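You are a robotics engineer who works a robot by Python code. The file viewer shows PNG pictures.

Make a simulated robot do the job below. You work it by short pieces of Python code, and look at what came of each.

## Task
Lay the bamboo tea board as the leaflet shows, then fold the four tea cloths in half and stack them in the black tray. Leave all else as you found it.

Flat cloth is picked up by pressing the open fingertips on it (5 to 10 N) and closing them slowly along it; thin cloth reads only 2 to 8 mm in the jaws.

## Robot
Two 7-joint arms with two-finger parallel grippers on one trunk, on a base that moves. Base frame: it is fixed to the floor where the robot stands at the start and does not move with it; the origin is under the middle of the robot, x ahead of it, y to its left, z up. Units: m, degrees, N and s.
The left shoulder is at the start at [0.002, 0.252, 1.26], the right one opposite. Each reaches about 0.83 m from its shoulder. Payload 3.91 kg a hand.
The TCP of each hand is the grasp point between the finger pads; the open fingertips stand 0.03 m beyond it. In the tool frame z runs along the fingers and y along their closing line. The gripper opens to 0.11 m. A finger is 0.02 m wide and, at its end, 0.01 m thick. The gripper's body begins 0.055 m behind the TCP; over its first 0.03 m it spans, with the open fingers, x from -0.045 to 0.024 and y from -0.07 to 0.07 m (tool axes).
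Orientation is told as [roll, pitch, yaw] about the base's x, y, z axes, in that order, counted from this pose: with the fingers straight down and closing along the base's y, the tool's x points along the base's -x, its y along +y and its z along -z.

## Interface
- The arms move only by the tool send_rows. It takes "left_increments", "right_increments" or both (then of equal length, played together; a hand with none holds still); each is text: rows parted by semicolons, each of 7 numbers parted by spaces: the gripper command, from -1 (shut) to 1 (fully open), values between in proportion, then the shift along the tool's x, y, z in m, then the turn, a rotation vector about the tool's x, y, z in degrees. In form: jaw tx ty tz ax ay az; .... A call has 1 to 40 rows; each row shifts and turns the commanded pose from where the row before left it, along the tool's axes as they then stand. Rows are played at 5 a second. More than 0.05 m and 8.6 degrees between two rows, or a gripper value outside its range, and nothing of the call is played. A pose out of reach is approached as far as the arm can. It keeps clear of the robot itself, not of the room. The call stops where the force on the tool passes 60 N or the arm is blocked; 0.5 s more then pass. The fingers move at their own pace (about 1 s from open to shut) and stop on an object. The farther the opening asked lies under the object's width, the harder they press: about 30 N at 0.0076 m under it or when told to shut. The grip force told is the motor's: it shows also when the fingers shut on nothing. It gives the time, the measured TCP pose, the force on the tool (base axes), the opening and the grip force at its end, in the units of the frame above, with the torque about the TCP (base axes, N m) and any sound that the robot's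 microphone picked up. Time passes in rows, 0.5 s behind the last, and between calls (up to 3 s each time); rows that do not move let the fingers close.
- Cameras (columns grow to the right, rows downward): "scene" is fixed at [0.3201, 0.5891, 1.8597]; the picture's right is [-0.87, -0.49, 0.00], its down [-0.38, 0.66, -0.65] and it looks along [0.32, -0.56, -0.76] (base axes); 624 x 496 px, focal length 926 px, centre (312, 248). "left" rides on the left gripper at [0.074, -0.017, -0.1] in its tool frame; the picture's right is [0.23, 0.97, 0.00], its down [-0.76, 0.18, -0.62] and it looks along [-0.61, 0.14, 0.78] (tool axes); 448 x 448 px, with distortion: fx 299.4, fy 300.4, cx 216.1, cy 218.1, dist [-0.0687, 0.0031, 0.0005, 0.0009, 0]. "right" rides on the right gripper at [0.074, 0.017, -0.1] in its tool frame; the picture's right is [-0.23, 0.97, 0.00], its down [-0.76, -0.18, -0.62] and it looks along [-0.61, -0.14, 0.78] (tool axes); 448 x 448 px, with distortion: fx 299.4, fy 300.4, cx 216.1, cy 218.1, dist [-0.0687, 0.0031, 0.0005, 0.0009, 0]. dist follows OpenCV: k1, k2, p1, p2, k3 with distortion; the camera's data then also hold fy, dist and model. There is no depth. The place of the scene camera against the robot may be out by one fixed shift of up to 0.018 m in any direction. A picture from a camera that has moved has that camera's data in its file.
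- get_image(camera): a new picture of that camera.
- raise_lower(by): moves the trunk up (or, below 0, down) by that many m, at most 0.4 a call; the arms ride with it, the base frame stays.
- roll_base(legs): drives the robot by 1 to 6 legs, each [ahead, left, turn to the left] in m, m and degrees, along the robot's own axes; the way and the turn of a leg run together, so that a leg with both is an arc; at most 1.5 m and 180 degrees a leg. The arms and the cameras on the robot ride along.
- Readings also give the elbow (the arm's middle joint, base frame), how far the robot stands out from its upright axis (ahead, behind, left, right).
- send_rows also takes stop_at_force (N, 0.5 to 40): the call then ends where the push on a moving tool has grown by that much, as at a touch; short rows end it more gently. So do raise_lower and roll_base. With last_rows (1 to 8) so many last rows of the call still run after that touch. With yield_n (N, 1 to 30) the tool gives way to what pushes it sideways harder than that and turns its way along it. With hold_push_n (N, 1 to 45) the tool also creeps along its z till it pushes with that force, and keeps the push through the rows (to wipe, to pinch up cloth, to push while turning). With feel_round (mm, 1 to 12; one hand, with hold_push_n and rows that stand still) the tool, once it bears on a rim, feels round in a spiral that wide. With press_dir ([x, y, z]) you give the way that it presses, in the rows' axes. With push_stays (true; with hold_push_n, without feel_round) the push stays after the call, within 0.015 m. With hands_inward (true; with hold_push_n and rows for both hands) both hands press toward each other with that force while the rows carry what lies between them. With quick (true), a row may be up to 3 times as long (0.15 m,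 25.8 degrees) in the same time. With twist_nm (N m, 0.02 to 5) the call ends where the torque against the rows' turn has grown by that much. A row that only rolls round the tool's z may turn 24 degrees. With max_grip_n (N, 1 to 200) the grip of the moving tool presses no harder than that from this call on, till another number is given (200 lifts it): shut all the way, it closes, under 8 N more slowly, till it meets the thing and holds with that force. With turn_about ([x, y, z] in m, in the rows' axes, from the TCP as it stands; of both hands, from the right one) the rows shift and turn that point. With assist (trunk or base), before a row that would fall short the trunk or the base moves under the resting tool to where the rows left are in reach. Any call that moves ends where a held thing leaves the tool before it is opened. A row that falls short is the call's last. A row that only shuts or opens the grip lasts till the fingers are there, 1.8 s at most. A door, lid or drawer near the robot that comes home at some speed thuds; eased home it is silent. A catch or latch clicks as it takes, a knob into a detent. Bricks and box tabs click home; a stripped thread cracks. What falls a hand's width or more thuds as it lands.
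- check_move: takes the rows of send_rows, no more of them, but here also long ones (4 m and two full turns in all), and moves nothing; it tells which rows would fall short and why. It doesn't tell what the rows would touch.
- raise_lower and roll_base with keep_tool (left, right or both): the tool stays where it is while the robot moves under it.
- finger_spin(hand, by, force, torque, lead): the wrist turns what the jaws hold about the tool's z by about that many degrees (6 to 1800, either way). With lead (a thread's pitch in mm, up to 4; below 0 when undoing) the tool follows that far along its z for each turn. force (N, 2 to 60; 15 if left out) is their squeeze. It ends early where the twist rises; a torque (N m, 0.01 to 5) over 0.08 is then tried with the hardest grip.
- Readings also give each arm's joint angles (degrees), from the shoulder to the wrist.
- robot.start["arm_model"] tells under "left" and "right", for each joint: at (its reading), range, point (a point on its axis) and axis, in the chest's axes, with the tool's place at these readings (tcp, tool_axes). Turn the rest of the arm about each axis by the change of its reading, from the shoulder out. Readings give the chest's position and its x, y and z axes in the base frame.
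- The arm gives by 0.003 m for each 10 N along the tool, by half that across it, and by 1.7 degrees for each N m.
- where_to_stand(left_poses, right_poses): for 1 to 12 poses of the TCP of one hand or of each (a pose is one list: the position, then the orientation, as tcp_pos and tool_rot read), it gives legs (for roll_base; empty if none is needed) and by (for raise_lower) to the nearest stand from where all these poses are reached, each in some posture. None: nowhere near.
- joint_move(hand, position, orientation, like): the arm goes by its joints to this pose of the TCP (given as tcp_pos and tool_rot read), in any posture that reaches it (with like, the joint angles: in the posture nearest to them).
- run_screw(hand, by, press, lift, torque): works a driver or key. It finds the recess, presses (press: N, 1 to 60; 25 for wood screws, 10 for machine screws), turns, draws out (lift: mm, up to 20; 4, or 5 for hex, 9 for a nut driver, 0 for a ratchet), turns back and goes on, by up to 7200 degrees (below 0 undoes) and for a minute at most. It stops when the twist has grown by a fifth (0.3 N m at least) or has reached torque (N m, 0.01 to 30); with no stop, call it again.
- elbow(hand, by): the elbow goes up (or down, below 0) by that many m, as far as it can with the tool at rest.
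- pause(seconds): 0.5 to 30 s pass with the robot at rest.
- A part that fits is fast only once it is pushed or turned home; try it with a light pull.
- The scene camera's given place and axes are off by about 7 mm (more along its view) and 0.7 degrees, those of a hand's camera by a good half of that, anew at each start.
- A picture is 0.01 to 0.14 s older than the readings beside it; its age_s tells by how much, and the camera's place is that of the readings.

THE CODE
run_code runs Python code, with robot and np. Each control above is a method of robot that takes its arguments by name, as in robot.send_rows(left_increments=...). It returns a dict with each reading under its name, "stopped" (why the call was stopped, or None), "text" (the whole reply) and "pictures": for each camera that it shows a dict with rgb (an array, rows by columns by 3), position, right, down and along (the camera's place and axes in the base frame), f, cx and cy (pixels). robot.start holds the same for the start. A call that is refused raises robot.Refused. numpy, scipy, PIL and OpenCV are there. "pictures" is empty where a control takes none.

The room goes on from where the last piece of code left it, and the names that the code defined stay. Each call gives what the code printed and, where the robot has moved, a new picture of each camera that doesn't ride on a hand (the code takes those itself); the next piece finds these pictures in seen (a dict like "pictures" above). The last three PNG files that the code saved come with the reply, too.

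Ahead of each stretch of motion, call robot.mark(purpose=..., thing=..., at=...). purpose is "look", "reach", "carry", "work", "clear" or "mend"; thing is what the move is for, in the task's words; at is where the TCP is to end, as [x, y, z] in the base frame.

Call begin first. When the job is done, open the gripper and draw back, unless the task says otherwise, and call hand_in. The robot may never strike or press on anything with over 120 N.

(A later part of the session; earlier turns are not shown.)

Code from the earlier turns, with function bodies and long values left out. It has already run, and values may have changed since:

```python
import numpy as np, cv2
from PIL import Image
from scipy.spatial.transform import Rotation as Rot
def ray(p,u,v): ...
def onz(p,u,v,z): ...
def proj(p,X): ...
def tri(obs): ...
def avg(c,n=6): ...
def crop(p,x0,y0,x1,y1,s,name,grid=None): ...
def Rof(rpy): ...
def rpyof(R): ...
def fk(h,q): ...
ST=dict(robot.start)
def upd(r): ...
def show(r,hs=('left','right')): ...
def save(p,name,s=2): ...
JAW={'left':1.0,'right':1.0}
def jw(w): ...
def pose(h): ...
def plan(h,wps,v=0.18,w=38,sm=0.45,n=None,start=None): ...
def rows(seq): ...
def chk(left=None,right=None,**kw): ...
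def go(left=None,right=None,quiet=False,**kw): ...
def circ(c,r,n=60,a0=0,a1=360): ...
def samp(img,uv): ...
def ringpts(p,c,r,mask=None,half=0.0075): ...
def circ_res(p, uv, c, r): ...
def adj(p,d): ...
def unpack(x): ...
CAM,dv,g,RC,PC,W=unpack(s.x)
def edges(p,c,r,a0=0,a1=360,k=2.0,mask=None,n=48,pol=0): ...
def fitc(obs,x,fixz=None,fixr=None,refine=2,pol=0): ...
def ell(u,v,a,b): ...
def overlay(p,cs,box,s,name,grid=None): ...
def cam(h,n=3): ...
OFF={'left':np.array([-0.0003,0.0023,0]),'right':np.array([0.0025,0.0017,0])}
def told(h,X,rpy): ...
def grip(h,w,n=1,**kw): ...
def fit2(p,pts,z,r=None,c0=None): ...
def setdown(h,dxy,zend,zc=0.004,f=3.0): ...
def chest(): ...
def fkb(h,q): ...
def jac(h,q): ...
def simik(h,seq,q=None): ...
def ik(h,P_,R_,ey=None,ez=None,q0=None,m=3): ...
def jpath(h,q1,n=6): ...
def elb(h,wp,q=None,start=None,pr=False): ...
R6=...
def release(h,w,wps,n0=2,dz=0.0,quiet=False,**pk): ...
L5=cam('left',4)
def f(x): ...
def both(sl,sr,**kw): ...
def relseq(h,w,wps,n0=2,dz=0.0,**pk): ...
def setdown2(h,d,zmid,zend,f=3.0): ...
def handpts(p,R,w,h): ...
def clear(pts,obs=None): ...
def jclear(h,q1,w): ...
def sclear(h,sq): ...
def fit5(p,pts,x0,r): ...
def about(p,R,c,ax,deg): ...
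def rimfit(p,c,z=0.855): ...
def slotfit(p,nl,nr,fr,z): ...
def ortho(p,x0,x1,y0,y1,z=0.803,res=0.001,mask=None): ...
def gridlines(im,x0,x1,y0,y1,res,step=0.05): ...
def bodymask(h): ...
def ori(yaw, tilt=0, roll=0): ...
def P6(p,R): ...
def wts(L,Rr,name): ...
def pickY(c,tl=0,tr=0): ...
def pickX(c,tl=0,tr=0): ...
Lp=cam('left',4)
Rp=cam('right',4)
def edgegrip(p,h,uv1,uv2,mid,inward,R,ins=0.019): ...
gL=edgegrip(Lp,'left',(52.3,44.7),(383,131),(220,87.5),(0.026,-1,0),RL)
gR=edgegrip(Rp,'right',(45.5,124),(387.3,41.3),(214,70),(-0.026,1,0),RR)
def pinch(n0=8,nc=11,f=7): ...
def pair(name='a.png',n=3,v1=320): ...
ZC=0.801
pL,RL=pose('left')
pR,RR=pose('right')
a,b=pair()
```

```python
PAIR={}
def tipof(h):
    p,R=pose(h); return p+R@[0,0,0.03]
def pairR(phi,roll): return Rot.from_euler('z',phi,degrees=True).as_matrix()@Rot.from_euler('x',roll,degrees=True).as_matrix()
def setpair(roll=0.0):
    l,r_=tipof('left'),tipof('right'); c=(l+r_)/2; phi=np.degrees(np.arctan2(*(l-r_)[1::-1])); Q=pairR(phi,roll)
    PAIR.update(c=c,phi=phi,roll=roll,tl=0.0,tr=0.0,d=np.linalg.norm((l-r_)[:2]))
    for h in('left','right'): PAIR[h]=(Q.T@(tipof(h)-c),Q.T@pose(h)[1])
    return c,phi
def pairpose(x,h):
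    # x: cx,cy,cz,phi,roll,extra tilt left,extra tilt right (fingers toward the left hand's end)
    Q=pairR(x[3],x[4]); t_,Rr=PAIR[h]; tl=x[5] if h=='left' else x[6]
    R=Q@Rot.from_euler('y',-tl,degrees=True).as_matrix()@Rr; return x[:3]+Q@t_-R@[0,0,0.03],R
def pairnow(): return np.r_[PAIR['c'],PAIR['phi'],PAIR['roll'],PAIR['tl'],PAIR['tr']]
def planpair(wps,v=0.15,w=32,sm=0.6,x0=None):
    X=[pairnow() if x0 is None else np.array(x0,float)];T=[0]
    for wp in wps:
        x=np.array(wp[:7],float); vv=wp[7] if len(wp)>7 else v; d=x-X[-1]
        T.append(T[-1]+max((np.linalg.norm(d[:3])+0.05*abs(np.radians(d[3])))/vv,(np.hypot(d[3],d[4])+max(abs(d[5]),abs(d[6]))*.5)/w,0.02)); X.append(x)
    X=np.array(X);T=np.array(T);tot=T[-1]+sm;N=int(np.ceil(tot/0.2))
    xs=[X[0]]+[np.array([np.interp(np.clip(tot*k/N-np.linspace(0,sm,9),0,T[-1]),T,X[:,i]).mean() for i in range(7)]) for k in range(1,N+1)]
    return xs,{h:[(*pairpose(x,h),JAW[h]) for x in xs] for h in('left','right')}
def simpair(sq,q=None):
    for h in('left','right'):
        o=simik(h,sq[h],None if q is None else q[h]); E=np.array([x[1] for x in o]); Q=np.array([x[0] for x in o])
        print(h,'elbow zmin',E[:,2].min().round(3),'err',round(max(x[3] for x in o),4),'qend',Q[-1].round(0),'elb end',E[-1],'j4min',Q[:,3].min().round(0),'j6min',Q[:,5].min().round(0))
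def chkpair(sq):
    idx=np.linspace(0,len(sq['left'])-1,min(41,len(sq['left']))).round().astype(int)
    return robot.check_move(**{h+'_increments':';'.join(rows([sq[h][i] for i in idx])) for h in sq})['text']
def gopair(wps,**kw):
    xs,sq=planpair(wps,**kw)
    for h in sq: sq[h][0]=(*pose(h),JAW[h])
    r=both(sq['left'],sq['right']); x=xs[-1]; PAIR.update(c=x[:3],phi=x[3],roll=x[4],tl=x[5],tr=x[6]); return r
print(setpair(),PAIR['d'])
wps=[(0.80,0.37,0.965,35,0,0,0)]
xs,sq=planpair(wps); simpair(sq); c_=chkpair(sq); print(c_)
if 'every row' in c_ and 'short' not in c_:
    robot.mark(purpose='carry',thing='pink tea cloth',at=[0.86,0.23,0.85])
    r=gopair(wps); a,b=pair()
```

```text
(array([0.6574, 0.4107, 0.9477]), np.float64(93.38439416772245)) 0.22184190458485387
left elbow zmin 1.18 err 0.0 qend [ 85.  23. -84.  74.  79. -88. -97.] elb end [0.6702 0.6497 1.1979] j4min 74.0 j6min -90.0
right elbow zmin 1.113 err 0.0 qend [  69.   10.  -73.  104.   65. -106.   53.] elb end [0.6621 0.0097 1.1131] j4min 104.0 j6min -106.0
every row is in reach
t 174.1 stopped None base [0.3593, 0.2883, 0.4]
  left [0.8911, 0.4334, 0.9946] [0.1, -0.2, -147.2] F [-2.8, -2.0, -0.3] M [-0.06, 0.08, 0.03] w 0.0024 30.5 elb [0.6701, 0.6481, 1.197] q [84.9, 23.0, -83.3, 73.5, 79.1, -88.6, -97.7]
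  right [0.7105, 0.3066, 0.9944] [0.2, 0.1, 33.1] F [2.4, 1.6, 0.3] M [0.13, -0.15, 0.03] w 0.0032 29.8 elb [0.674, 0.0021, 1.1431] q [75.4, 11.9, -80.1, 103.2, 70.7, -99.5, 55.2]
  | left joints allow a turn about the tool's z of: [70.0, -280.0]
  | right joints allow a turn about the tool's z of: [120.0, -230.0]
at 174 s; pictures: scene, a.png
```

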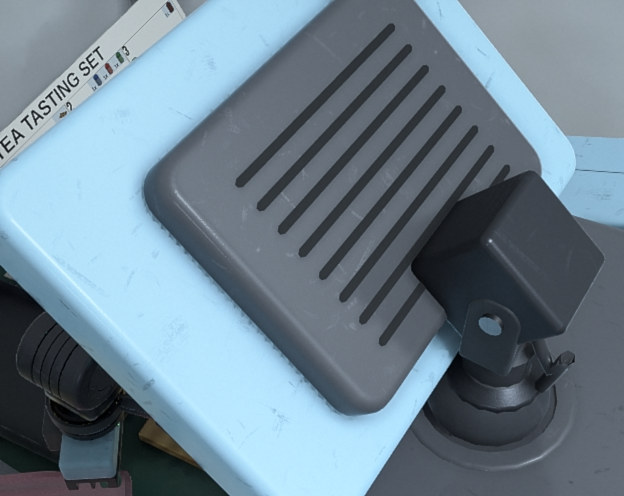

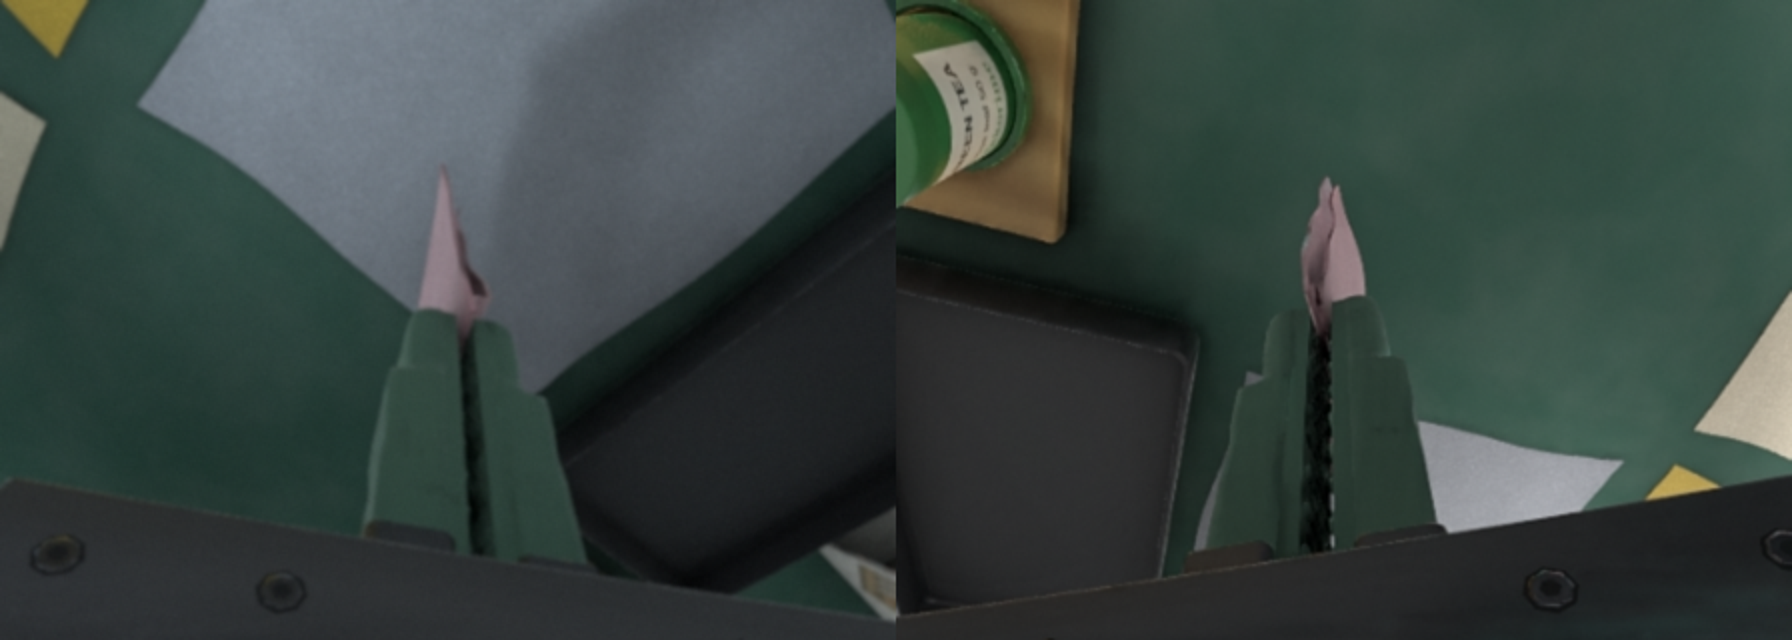

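```python
def slack(d):
    for h,s in(('left',-1),('right',1)): PAIR[h]=(PAIR[h][0]+[s*d/2,0,0],PAIR[h][1])
slack(0.006)
r=gopair([(0.815,0.355,0.965,28,0,0,0)],sm=0.3)
CH0=(np.array(ST['chest position']),np.array(ST['chest axes']))
r=upd(robot.raise_lower(by=-0.15,keep_tool='both')); show(r); print(r['chest position'],r['chest axes'],r['stands out'],r['trunk travel left (down, up)'])
a,b=pair()
```

```text
t 175.7 stopped None base [0.3593, 0.2883, 0.4]
  left [0.9099, 0.4068, 0.9948] [0.5, 0.5, -154.4] F [0.0, -0.4, -0.1] M [0.04, 0.06, 0.03] w 0.0024 30.2 elb [0.68, 0.6149, 1.1989] q [85.6, 16.9, -83.5, 65.5, 78.5, -87.8, -106.7]
  right [0.7186, 0.3039, 0.9955] [0.1, 0.0, 26.8] F [0.1, 0.2, 0.3] M [-0.01, -0.04, 0.05] w 0.0032 29.3 elb [0.673, 0.001, 1.142] q [75.1, 12.0, -79.1, 102.1, 70.3, -99.9, 59.9]
  | left joints allow a turn about the tool's z of: [60.0, -280.0]
  | right joints allow a turn about the tool's z of: [120.0, -230.0]
t 178.9 stopped None base [0.3593, 0.2882, 0.4]
  left [0.9104, 0.4066, 0.9957] [0.3, 0.4, -154.2] F [-0.5, -0.2, -0.1] M [0.0, 0.01, 0.02] w 0.0024 29.9 elb [0.7431, 0.6521, 1.097] q [117.6, 23.3, -71.9, 86.4, 86.4, -106.8, -92.5]
  right [0.7183, 0.304, 0.996] [0.2, -0.1, 26.8] F [0.2, 0.2, 0.4] M [0.03, -0.07, 0.04] w 0.0032 29.5 elb [0.762, 0.0279, 1.0541] q [109.7, 7.2, -65.3, 114.1, 90.1, -115.2, 78.3]
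[0.4118, 0.292, 1.1101] [[0.8681, 0.0067, -0.4963], [-0.0077, 1.0, 0.0], [0.4963, 0.0038, 0.8681]] [0.64, 0.3, 0.43, 0.34] [-0.364, 0.15]
at 179 s; pictures: scene, a.png
```

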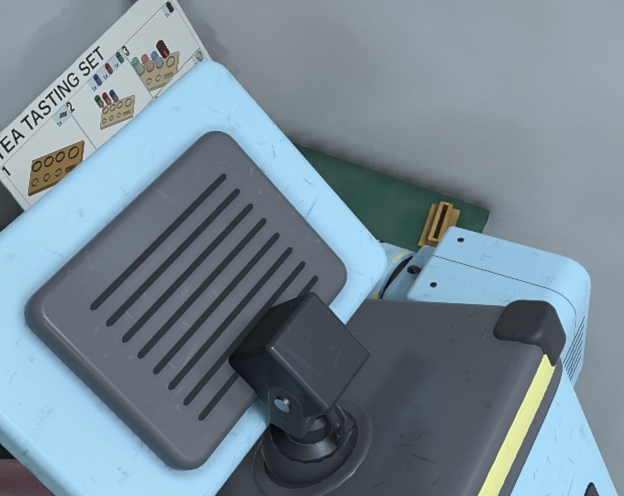

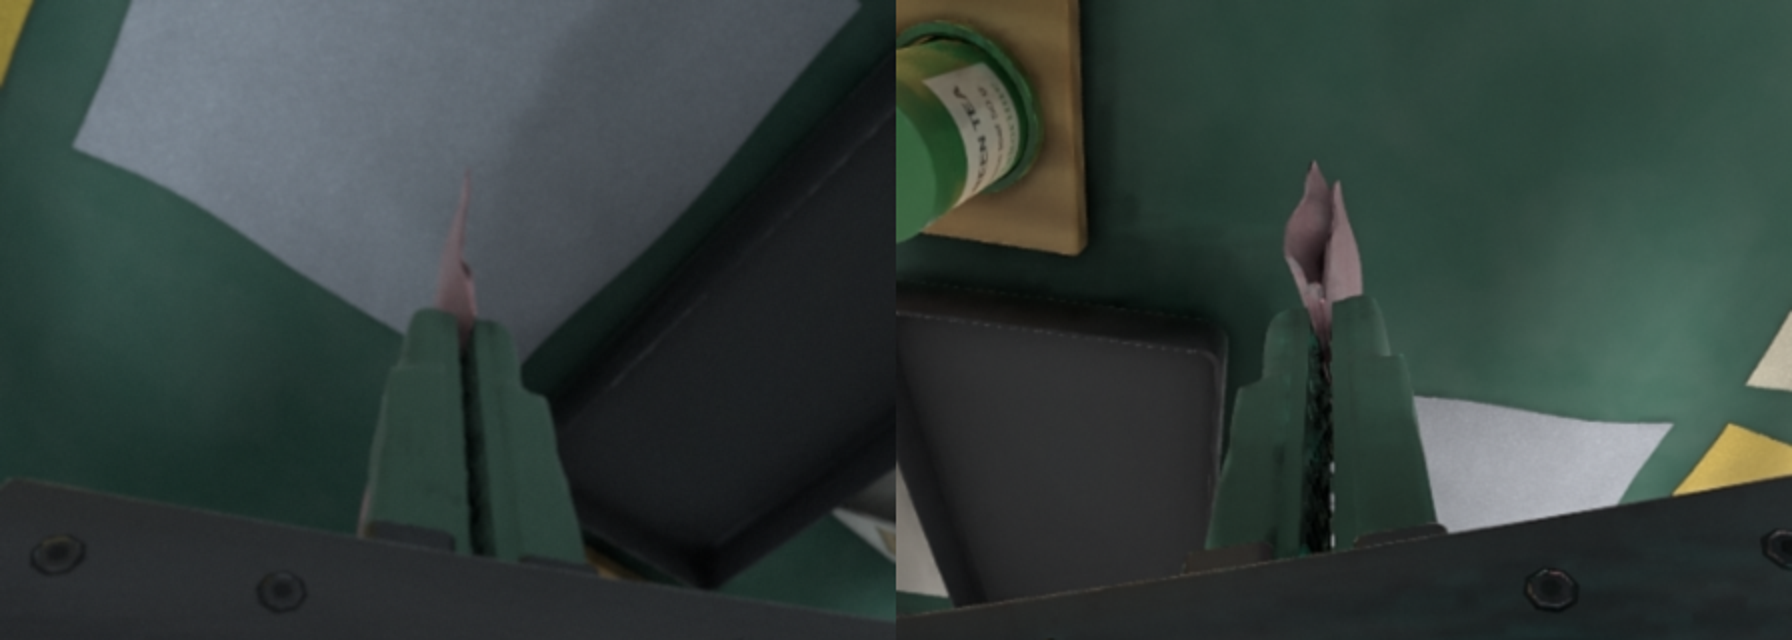

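```python
def bright(p,g=0.55):
    q=dict(p); q['rgb']=np.clip((p['rgb']/255.)**g*330,0,255).astype(np.uint8); return q
bx=(0.78,1.16,0.03,0.33); ims=[]
for p in (W['S0'],R6,W['R3'],b,a,L5):
    im,ok=ortho(bright(p),*bx,z=0.822,res=0.0007); ims.append(gridlines(im,*bx,0.0007))
Image.fromarray(np.vstack([np.hstack(ims[:3]),np.hstack(ims[3:])])).save('map.png')
```

```text
at 179 s; pictures: map.png
```

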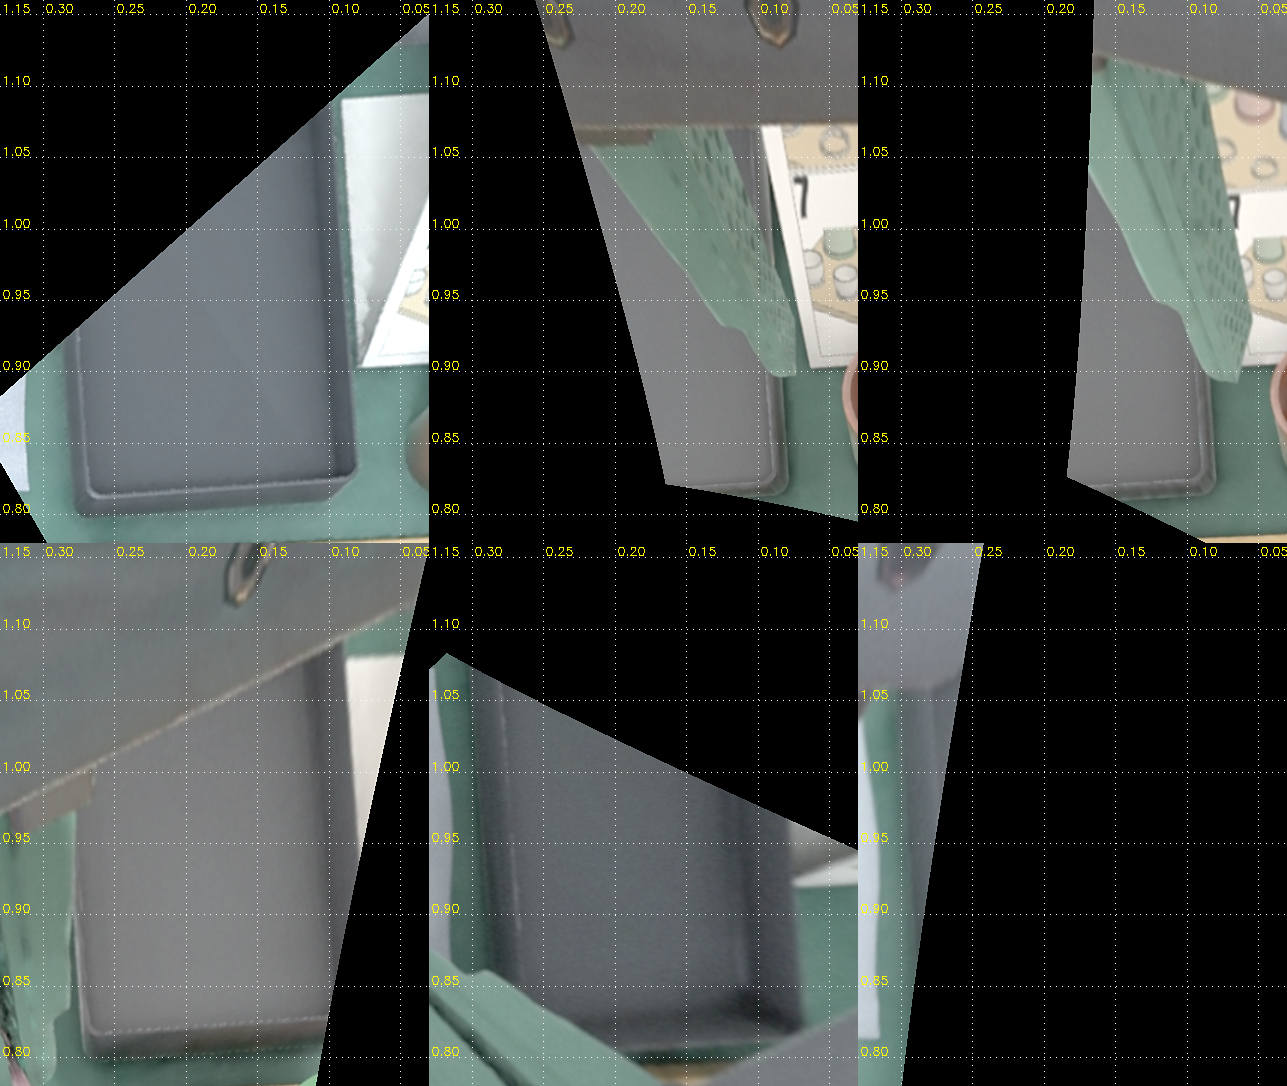

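```python
bx_,by_,bh_=ST['robot x, y, heading']
def Rz(d): return Rot.from_euler('z',d,degrees=True).as_matrix()
def chest_local():
    x,y,hd=ST['robot x, y, heading']; cp=np.array(ST['chest position']); C=np.array(ST['chest axes']).T
    return Rz(-hd)@(cp-[x,y,0]),Rz(-hd)@C
CL15=chest_local(); print(CL15)
_CH=[None]
def chest():
    return _CH[0] if _CH[0] is not None else (np.array(ST['chest position']),np.array(ST['chest axes']).T)
def at_stand(x,y,hd,cl=None):
    cl=cl or CL15; _CH[0]=(np.array([x,y,0])+Rz(hd)@cl[0],Rz(hd)@cl[1])
TA=3.4; TC=np.array([0.96,0.186]); tu=np.array([np.cos(np.radians(TA)),np.sin(np.radians(TA))]); tv=np.array([-tu[1],tu[0]])
def tp(v,z,roll,tl=0,tr=0,u=0,sp=None):
    c=TC+u*tu+v*tv; return (c[0],c[1],z,TA,roll,tl,tr)+((sp,) if sp else ())
ZF=0.805
def laypath(zf,tl=0,tr=0): return [tp(-0.062,zf+0.112,-25,tl,tr,sp=0.1),tp(-0.025,zf+0.082,-25,tl,tr,sp=0.06),tp(0.015,zf+0.042,-28,tl,tr,sp=0.06),tp(0.043,zf+0.011,-30,tl,tr,sp=0.05)]
def ridex(x,st):
    x0,y0,h0=ST['robot x, y, heading']; c=np.array([st[0],st[1],0])+Rz(st[2]-h0)@(x[:3]-[x0,y0,0]); return np.r_[c,x[3]+st[2]-h0,x[4:]]
for st_ in [(0.36,0.29,-20),(0.38,0.25,-20),(0.40,0.25,-15),(0.40,0.22,-15),(0.40,0.29,-20),(0.43,0.14,0),(0.40,0.25,-25)]:
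    print(st_); x0=ridex(pairnow(),st_); at_stand(*st_)
    xs,sq=planpair([tp(-0.03,0.96,-20)]+laypath(ZF),x0=x0,v=0.3,sm=0.3); sq={h:s[::2]+[s[-1]] for h,s in sq.items()}; simpair(sq); _CH[0]=None
```

```text
(array([0.0525, 0.0034, 1.1101]), array([[ 0.8681, -0.0007,  0.4963],
       [ 0.0006,  1.    ,  0.0003],
       [-0.4963,  0.    ,  0.8681]]))
(0.36, 0.29, -20)
left elbow zmin 0.996 err 0.0 qend [  97.   31.  -63.   63.   86.  -71. -135.] elb end [0.8275 0.5499 0.9965] j4min 42.0 j6min -107.0
right elbow zmin 1.035 err 0.0 qend [ 107.  -23.  -92.   56.   62. -111.   56.] elb end [0.6648 0.0819 1.035 ] j4min 56.0 j6min -115.0
(0.38, 0.25, -20)
left elbow zmin 0.993 err 0.0 qend [  94.   39.  -62.   74.   87.  -71. -132.] elb end [0.8355 0.5585 0.9928] j4min 60.0 j6min -107.0
right elbow zmin 1.051 err 0.0299 qend [ 111.  -22.  -98.   66.   71. -109.   65.] elb end [0.6889 0.033  1.0511] j4min 64.0 j6min -115.0
(0.4, 0.25, -15)
left elbow zmin 0.989 err 0.0 qend [  95.   33.  -63.   73.   85.  -71. -132.] elb end [0.8378 0.5606 0.9892] j4min 58.0 j6min -107.0
right elbow zmin 1.055 err 0.0 qend [ 112.  -20.  -99.   68.   75. -110.   71.] elb end [0.7294 0.0494 1.0552] j4min 68.0 j6min -115.0
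(0.4, 0.22, -15)
left elbow zmin 0.99 err 0.0 qend [  94.   37.  -63.   75.   87.  -72. -133.] elb end [0.8309 0.5534 0.9898] j4min 63.0 j6min -107.0
right elbow zmin 1.055 err 0.0169 qend [ 112.  -22.  -99.   67.   76. -110.   72.] elb end [0.727  0.0313 1.0547] j4min 66.0 j6min -115.0
(0.4, 0.29, -20)
left elbow zmin 0.989 err 0.0 qend [  94.   36.  -63.   77.   84.  -70. -126.] elb end [0.8591 0.5804 0.9892] j4min 60.0 j6min -107.0
right elbow zmin 1.054 err 0.0 qend [ 112.  -19.  -99.   70.   73. -109.   67.] elb end [0.7109 0.0574 1.0545] j4min 70.0 j6min -115.0
(0.43, 0.14, 0)
left elbow zmin 0.99 err 0.0 qend [  97.   24.  -64.   66.   88.  -76. -144.] elb end [0.7952 0.5059 0.9902] j4min 57.0 j6min -107.0
right elbow zmin 1.055 err 0.0 qend [ 113.  -20. -100.   67.   84. -110.   86.] elb end [0.801  0.0312 1.0607] j4min 67.0 j6min -115.0
(0.4, 0.25, -25)
left elbow zmin 0.997 err 0.0 qend [  90.   51.  -61.   87.   87.  -68. -126.] elb end [0.861  0.5825 0.9973] j4min 75.0 j6min -107.0
right elbow zmin 1.049 err 0.0467 qend [ 111.  -23.  -98.   71.   71. -110.   66.] elb end [0.6881 0.0137 1.049 ] j4min 67.0 j6min -115.0
at 179 s; pictures: none, as the robot has not moved
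```

```python
def laypath(zf,tl=0,tr=0): return [tp(-0.062,zf+0.112,-24,tl,tr,sp=0.1),tp(-0.025,zf+0.082,-24,tl,tr,sp=0.06),tp(0.015,zf+0.042,-25,tl,tr,sp=0.06),tp(0.043,zf+0.011,-26,tl,tr,sp=0.05)]
def simq(sq,q=None):
    s=''
    for h in('left','right'):
        o=simik(h,sq[h],None if q is None else q[h]); E=np.array([x[1] for x in o]); Q=np.array([x[0] for x in o])
        s+=' %s z%.3f err%.3f j2 %.0f j4 %.0f..%.0f j6 %.0f/%.0f j7 %.0f |'%(h[0],E[:,2].min(),max(x[3] for x in o),Q[:,1].min(),Q[:,3].min(),Q[:,3].max(),Q[:,5].min(),Q[-1,5],Q[np.argmax(abs(Q[:,6])),6])
    return s
for st_ in [(0.40,0.29,-12),(0.41,0.29,-8),(0.41,0.26,-8),(0.42,0.26,-4),(0.42,0.29,-12),(0.42,0.24,0)]:
  for tl in (0,7):
    x0=ridex(pairnow(),st_); at_stand(*st_)
    xs,sq=planpair([tp(-0.03,0.95,-18,tl,tl)]+laypath(ZF,tl,tl),x0=x0,v=0.3,sm=0.3); sq={h:s[::2]+[s[-1]] for h,s in sq.items()}; print(st_,tl,simq(sq)); _CH[0]=None
```

```text
(0.4, 0.29, -12) 0  l z1.001 err0.000 j2 0 j4 39..86 j6 -107/-74 j7 -131 | r z1.051 err0.000 j2 -6 j4 82..114 j6 -115/-109 j7 78 |
(0.4, 0.29, -12) 7  l z0.998 err0.000 j2 5 j4 53..86 j6 -107/-69 j7 -123 | r z1.042 err0.000 j2 -4 j4 89..114 j6 -115/-109 j7 78 |
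(0.41, 0.29, -8) 0  l z1.003 err0.000 j2 -7 j4 31..86 j6 -107/-74 j7 -134 | r z1.051 err0.000 j2 -0 j4 89..114 j6 -115/-109 j7 80 |
(0.41, 0.29, -8) 7  l z0.999 err0.000 j2 -1 j4 48..86 j6 -107/-69 j7 -124 | r z1.044 err0.000 j2 1 j4 95..114 j6 -115/-110 j7 82 |
(0.41, 0.26, -8) 0  l z1.000 err0.000 j2 -0 j4 42..86 j6 -107/-75 j7 -133 | r z1.052 err0.000 j2 -6 j4 84..114 j6 -115/-109 j7 80 |
(0.41, 0.26, -8) 7  l z0.996 err0.000 j2 5 j4 55..86 j6 -107/-69 j7 -125 | r z1.046 err0.000 j2 -4 j4 90..114 j6 -115/-110 j7 83 |
(0.42, 0.26, -4) 0  l z1.002 err0.000 j2 -7 j4 36..86 j6 -107/-75 j7 -135 | r z1.053 err0.000 j2 -0 j4 91..114 j6 -115/-109 j7 86 |
(0.42, 0.26, -4) 7  l z0.997 err0.000 j2 -2 j4 50..86 j6 -107/-69 j7 -126 | r z1.049 err0.000 j2 1 j4 97..115 j6 -115/-110 j7 88 |
(0.42, 0.29, -12) 0  l z0.996 err0.000 j2 4 j4 50..86 j6 -107/-73 j7 -126 | r z1.051 err0.000 j2 -5 j4 87..114 j6 -115/-109 j7 79 |
(0.42, 0.29, -12) 7  l z0.995 err0.000 j2 8 j4 61..86 j6 -107/-69 j7 -118 | r z1.043 err0.000 j2 -3 j4 93..114 j6 -115/-110 j7 81 |
(0.42, 0.24, 0) 0  l z1.007 err0.000 j2 -14 j4 26..86 j6 -107/-75 j7 -142 | r z1.054 err0.000 j2 1 j4 92..114 j6 -115/-109 j7 89 |
(0.42, 0.24, 0) 7  l z1.000 err0.000 j2 -7 j4 45..86 j6 -107/-70 j7 -131 | r z1.052 err0.000 j2 2 j4 97..115 j6 -115/-110 j7 92 |
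at 179 s; pictures: none, as the robot has not moved
```

```python
def drive_to(x,y,hd,**kw):
    x0,y0,h0=ST['robot x, y, heading']; dh=hd-h0; d=Rz(-h0)@[x-x0,y-y0,0]
    th=np.radians(dh)
    if abs(th)>1e-3:   # way and turn run together as an arc
        A_=np.array([[np.sin(th),-(1-np.cos(th))],[1-np.cos(th),np.sin(th)]])/th; d=np.linalg.solve(A_,d[:2])
    r=upd(robot.roll_base(legs=[[float(d[0]),float(d[1]),float(dh)]],**kw)); show(r); return r
def resync():
    l,r_=tipof('left'),tipof('right'); PAIR['c']=(l+r_)/2; PAIR['phi']=np.degrees(np.arctan2(*(l-r_)[1::-1]))
r=drive_to(0.40,0.29,-12); resync(); print(pairnow())
wps=[tp(-0.01,0.945,-15,4,4)]
xs,sq=planpair(wps+laypath(ZF,4,4),v=0.15); print(simq({h:s[::2]+[s[-1]] for h,s in sq.items()})); c_=chkpair(sq); print(c_)
if 'short' not in c_:
    r=gopair(wps); a,b=pair()
    ims=[]
    for p in (a,b):
        im,ok=ortho(bright(p),*bx,z=0.826,res=0.0005); ims.append(gridlines(im,*bx,0.0005))
    Image.fromarray(np.hstack(ims)).save('map.png')
```

```text
t 180.6 stopped None base [0.3977, 0.2953, -12.2]
  left [0.964, 0.2851, 0.9947] [0.2, 0.3, -166.8] F [-0.7, -0.5, 0.0] M [0.04, 0.01, 0.03] w 0.0024 30.0 elb [0.854, 0.561, 1.0971] q [117.5, 23.3, -72.0, 86.4, 86.4, -106.7, -92.5]
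  right [0.7539, 0.2266, 0.9952] [0.2, -0.1, 14.2] F [0.7, -0.1, 0.2] M [0.04, -0.04, 0.04] w 0.0032 29.8 elb [0.7361, -0.0521, 1.054] q [109.7, 7.3, -65.3, 114.1, 90.0, -115.2, 78.3]
[ 0.8591  0.2559  0.965  15.5029  0.      0.      0.    ]
 l z0.999 err0.000 j2 5 j4 50..86 j6 -107/-71 j7 -126 | r z1.042 err0.000 j2 -5 j4 86..114 j6 -115/-110 j7 78 |
every row is in reach
t 183.6 stopped None base [0.3977, 0.2954, -12.2]
  left [1.0636, 0.1898, 0.9754] [16.1, 6.5, -176.3] F [-11.0, 5.0, -0.8] M [-0.57, -1.17, 0.95] w 0.0024 30.0 elb [0.8529, 0.477, 1.095] q [117.1, 8.9, -72.4, 55.5, 80.4, -85.4, -120.1]
  right [0.8483, 0.1782, 0.975] [-14.7, -4.5, 3.2] F [0.5, 0.0, 0.3] M [0.04, 0.01, 0.08] w 0.0032 30.1 elb [0.729, -0.0661, 1.1621] q [130.5, 10.2, -92.2, 98.6, 91.8, -100.9, 72.6]
  | left joints allow a turn about the tool's z of: [50.0, -300.0]
  | right joints allow a turn about the tool's z of: [100.0, -240.0]
at 184 s; pictures: scene, a.png, map.png
```

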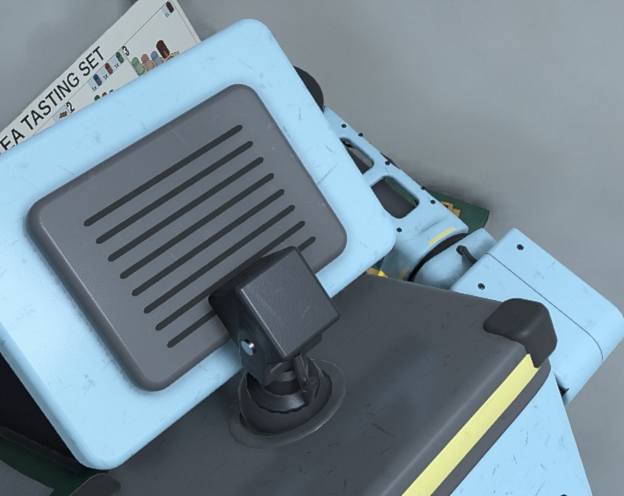

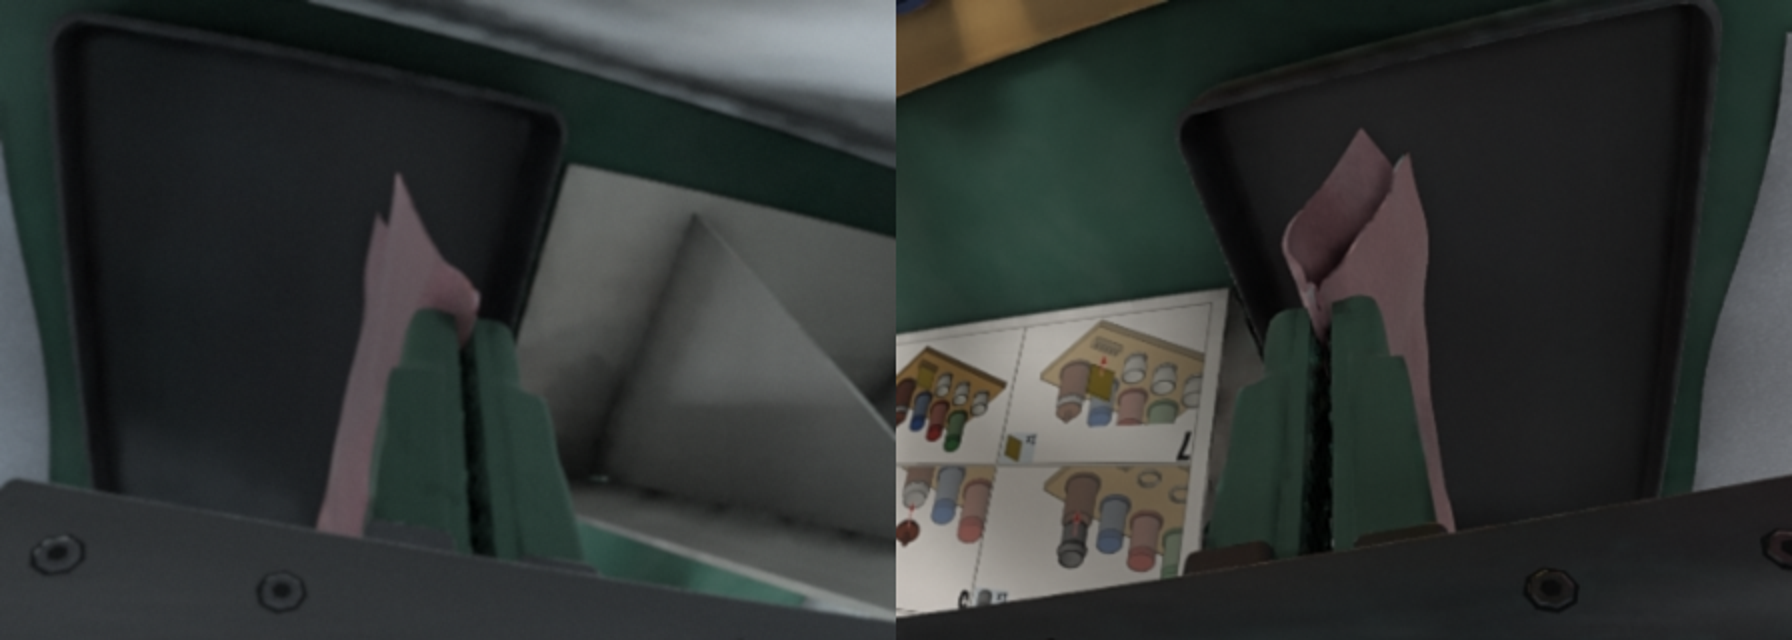

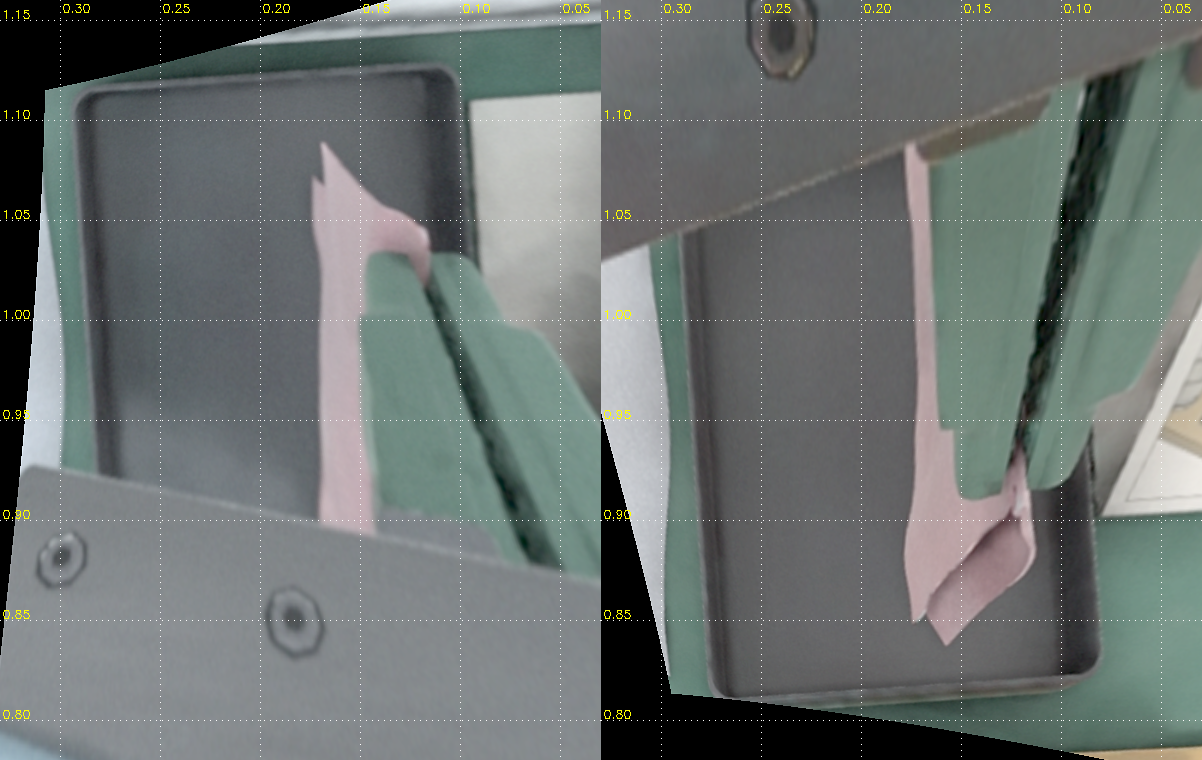

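```python
robot.mark(purpose='mend',thing='pink tea cloth',at=[1.05,0.19,0.97])
TC=TC-0.007*tu
xs,sq=planpair([tp(-0.01,0.94,-15,14,5)],sm=0.4)
r=both(sq['left'],[(*pose('right'),-1)]+sq['right'][1:]); x=xs[-1]; PAIR.update(c=x[:3],phi=x[3],roll=x[4],tl=x[5],tr=x[6])
print('wanted',sq['left'][-1][0],rpyof(sq['left'][-1][1]))
a,b=pair(); print('wall',[onz(a,*uv,0.80) for uv in((160,2),(300,40),(447,82))], a['position'])
```

```text
t 185.3 stopped None base [0.3978, 0.2954, -12.2]
  left [1.0534, 0.1896, 0.9684] [15.1, 14.4, -175.1] F [0.0, 0.4, -0.6] M [-0.03, 0.03, 0.01] w 0.0024 29.6 elb [0.8551, 0.499, 1.088] q [116.2, 12.8, -75.2, 68.2, 73.1, -82.7, -111.0]
  right [0.8447, 0.1761, 0.9693] [-14.9, -4.9, 2.5] F [-0.4, 0.0, 0.4] M [0.05, -0.05, 0.11] w 0.0032 30.3 elb [0.729, -0.068, 1.16] q [130.1, 10.6, -92.5, 100.3, 91.2, -100.7, 74.5]
  | left joints allow a turn about the tool's z of: [60.0, -310.0]
  | right joints allow a turn about the tool's z of: [100.0, -240.0]
wanted [1.0536 0.189  0.9676] [  15.0019   14.2081 -175.1517]
wall [array([1.151 , 0.2126, 0.8   ]), array([1.1604, 0.0842, 0.8   ]), array([ 1.1815, -0.1253,  0.8   ])] [1.097 0.239 1.076]
at 186 s; pictures: scene, a.png
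```

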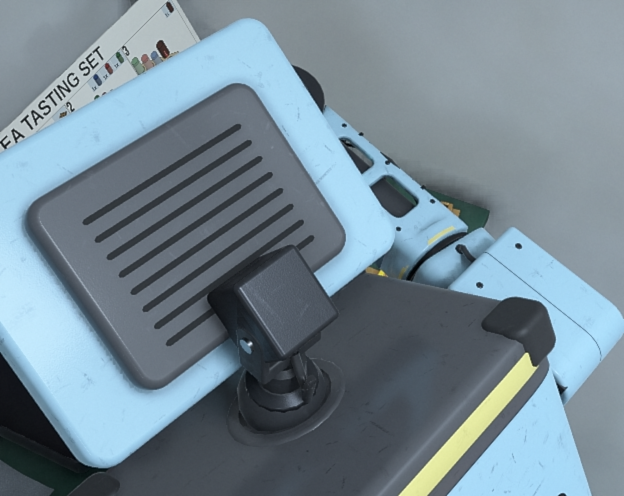

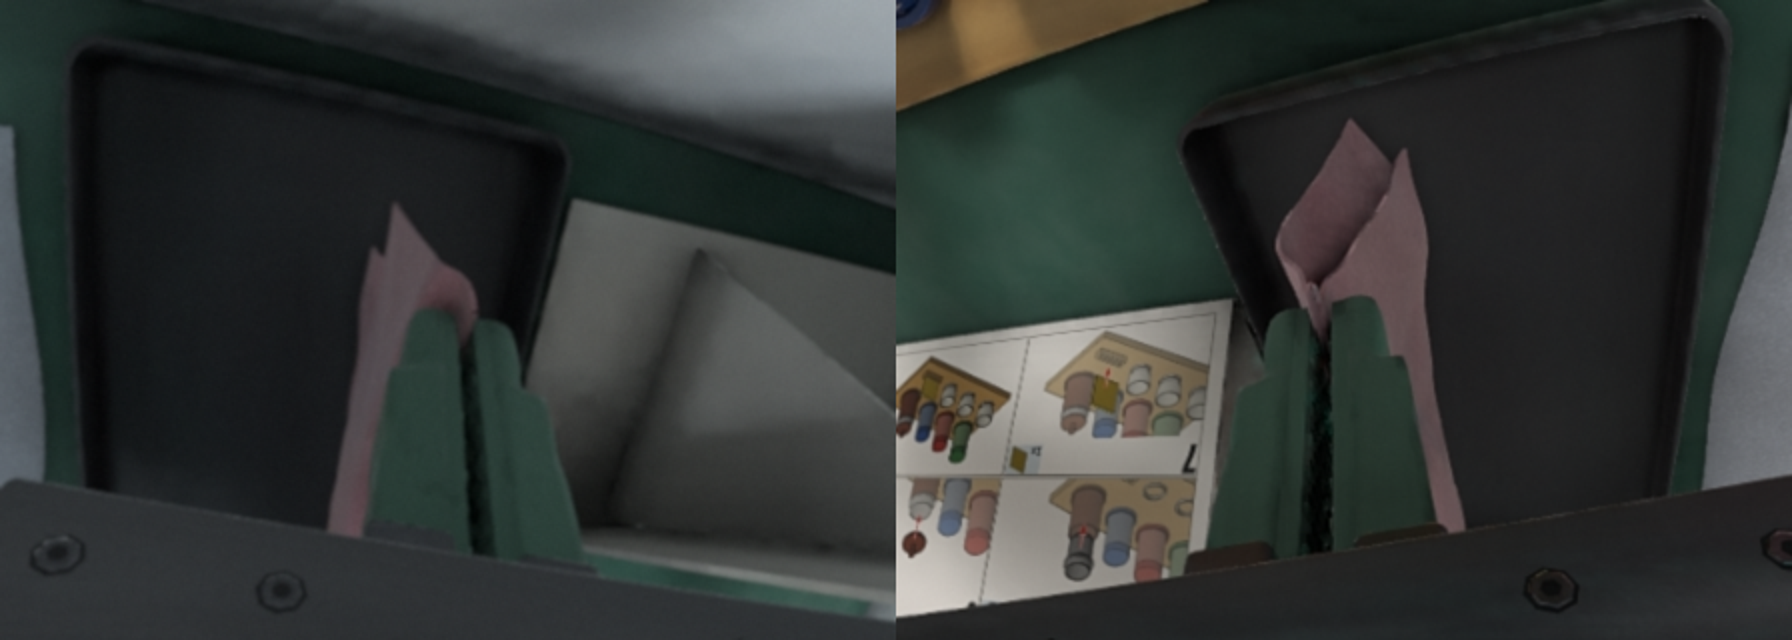

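```python
robot.mark(purpose='carry',thing='pink tea cloth',at=[0.845,0.235,0.845])
def lay1(zf,tl,tr): return [tp(-0.066,zf+0.128,-27,tl,tr,sp=0.08),tp(-0.058,zf+0.110,-27,tl,tr,sp=0.05),tp(-0.025,zf+0.080,-26,tl,tr,sp=0.05)]
def lay2(zf,tl,tr): return [tp(0.015,zf+0.042,-26,tl,tr,sp=0.05),tp(0.043,zf+0.013,-27,tl,tr,sp=0.05)]
xs,sq=planpair(lay1(ZF,14,5)+lay2(ZF,14,5),sm=0.4); print(simq({h:s[::2]+[s[-1]] for h,s in sq.items()})); c_=chkpair(sq); print(c_)
if 'short' not in c_:
    r=gopair(lay1(ZF,14,5),sm=0.4); a,b=pair()
```

```text
l z1.002 err0.000 j2 10 j4 66..82 j6 -83/-63 j7 -112 | r z1.095 err0.000 j2 -7 j4 88..102 j6 -105/-100 j7 80 |
every row is in reach
t 188.8 stopped None base [0.3978, 0.2954, -12.2]
  left [1.0536, 0.178, 0.9102] [26.1, 13.6, -172.4] F [-0.1, 0.4, -0.7] M [-0.06, 0.01, -0.01] w 0.0024 30.1 elb [0.85, 0.5212, 1.0381] q [107.1, 16.3, -73.2, 72.7, 69.8, -69.8, -109.5]
  right [0.8435, 0.1675, 0.9117] [-26.2, -5.2, 4.7] F [0.1, -0.1, 0.4] M [0.08, 0.0, 0.13] w 0.0032 30.3 elb [0.7362, -0.034, 1.1668] q [132.7, 4.4, -106.7, 99.2, 89.4, -96.9, 76.6]
  | left joints allow a turn about the tool's z of: [60.0, -320.0]
  | right joints allow a turn about the tool's z of: [90.0, -240.0]
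at 189 s; pictures: scene, a.png
```

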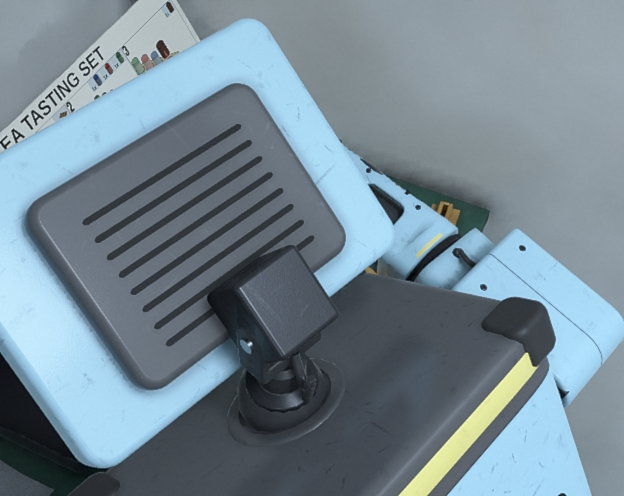

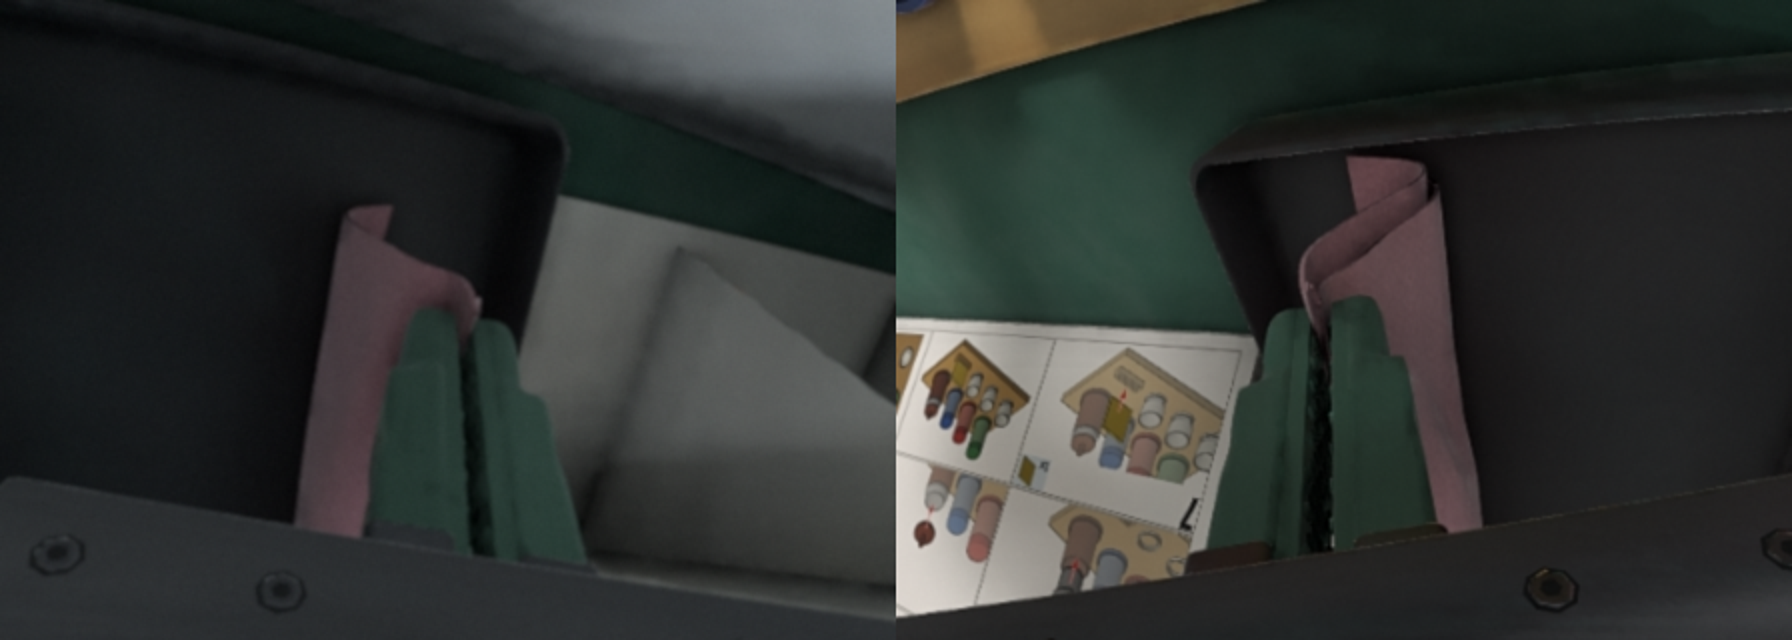

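```python
def uvz(X): d=np.array(X[:2])-TC; return np.array([d@tu,d@tv])
print(uvz(onz(b,226,78,0.806)),uvz(onz(a,196,103,0.806)))
r=gopair(lay2(ZF,14,5),sm=0.4); a,b=pair()
def traymap(ps,z=0.807,name='map.png',bx=(0.78,1.16,0.03,0.33)):
    Image.fromarray(np.hstack([gridlines(ortho(bright(p,0.75),*bx,z=z,res=0.0005)[0],*bx,0.0005) for p in ps])).save(name)
traymap((a,b))
```

```text
[-0.1244 -0.0488] [ 0.1334 -0.0414]
t 191.7 stopped None base [0.3978, 0.2954, -12.2]
  left [1.0504, 0.2481, 0.8441] [27.6, 13.6, -172.1] F [-0.6, 0.4, -0.6] M [-0.06, 0.04, -0.03] w 0.0024 29.8 elb [0.8339, 0.5909, 1.0009] q [99.4, 28.0, -74.3, 81.7, 68.6, -62.5, -111.8]
  right [0.8395, 0.2358, 0.8452] [-26.6, -5.3, 4.3] F [0.9, -0.1, 0.4] M [0.07, 0.03, 0.12] w 0.0032 30.1 elb [0.7491, 0.038, 1.1211] q [125.2, -8.4, -110.4, 88.2, 86.4, -94.3, 80.7]
  | left joints allow a turn about the tool's z of: [60.0, -320.0]
  | right joints allow a turn about the tool's z of: [90.0, -250.0]
at 192 s; pictures: scene, a.png, map.png
```

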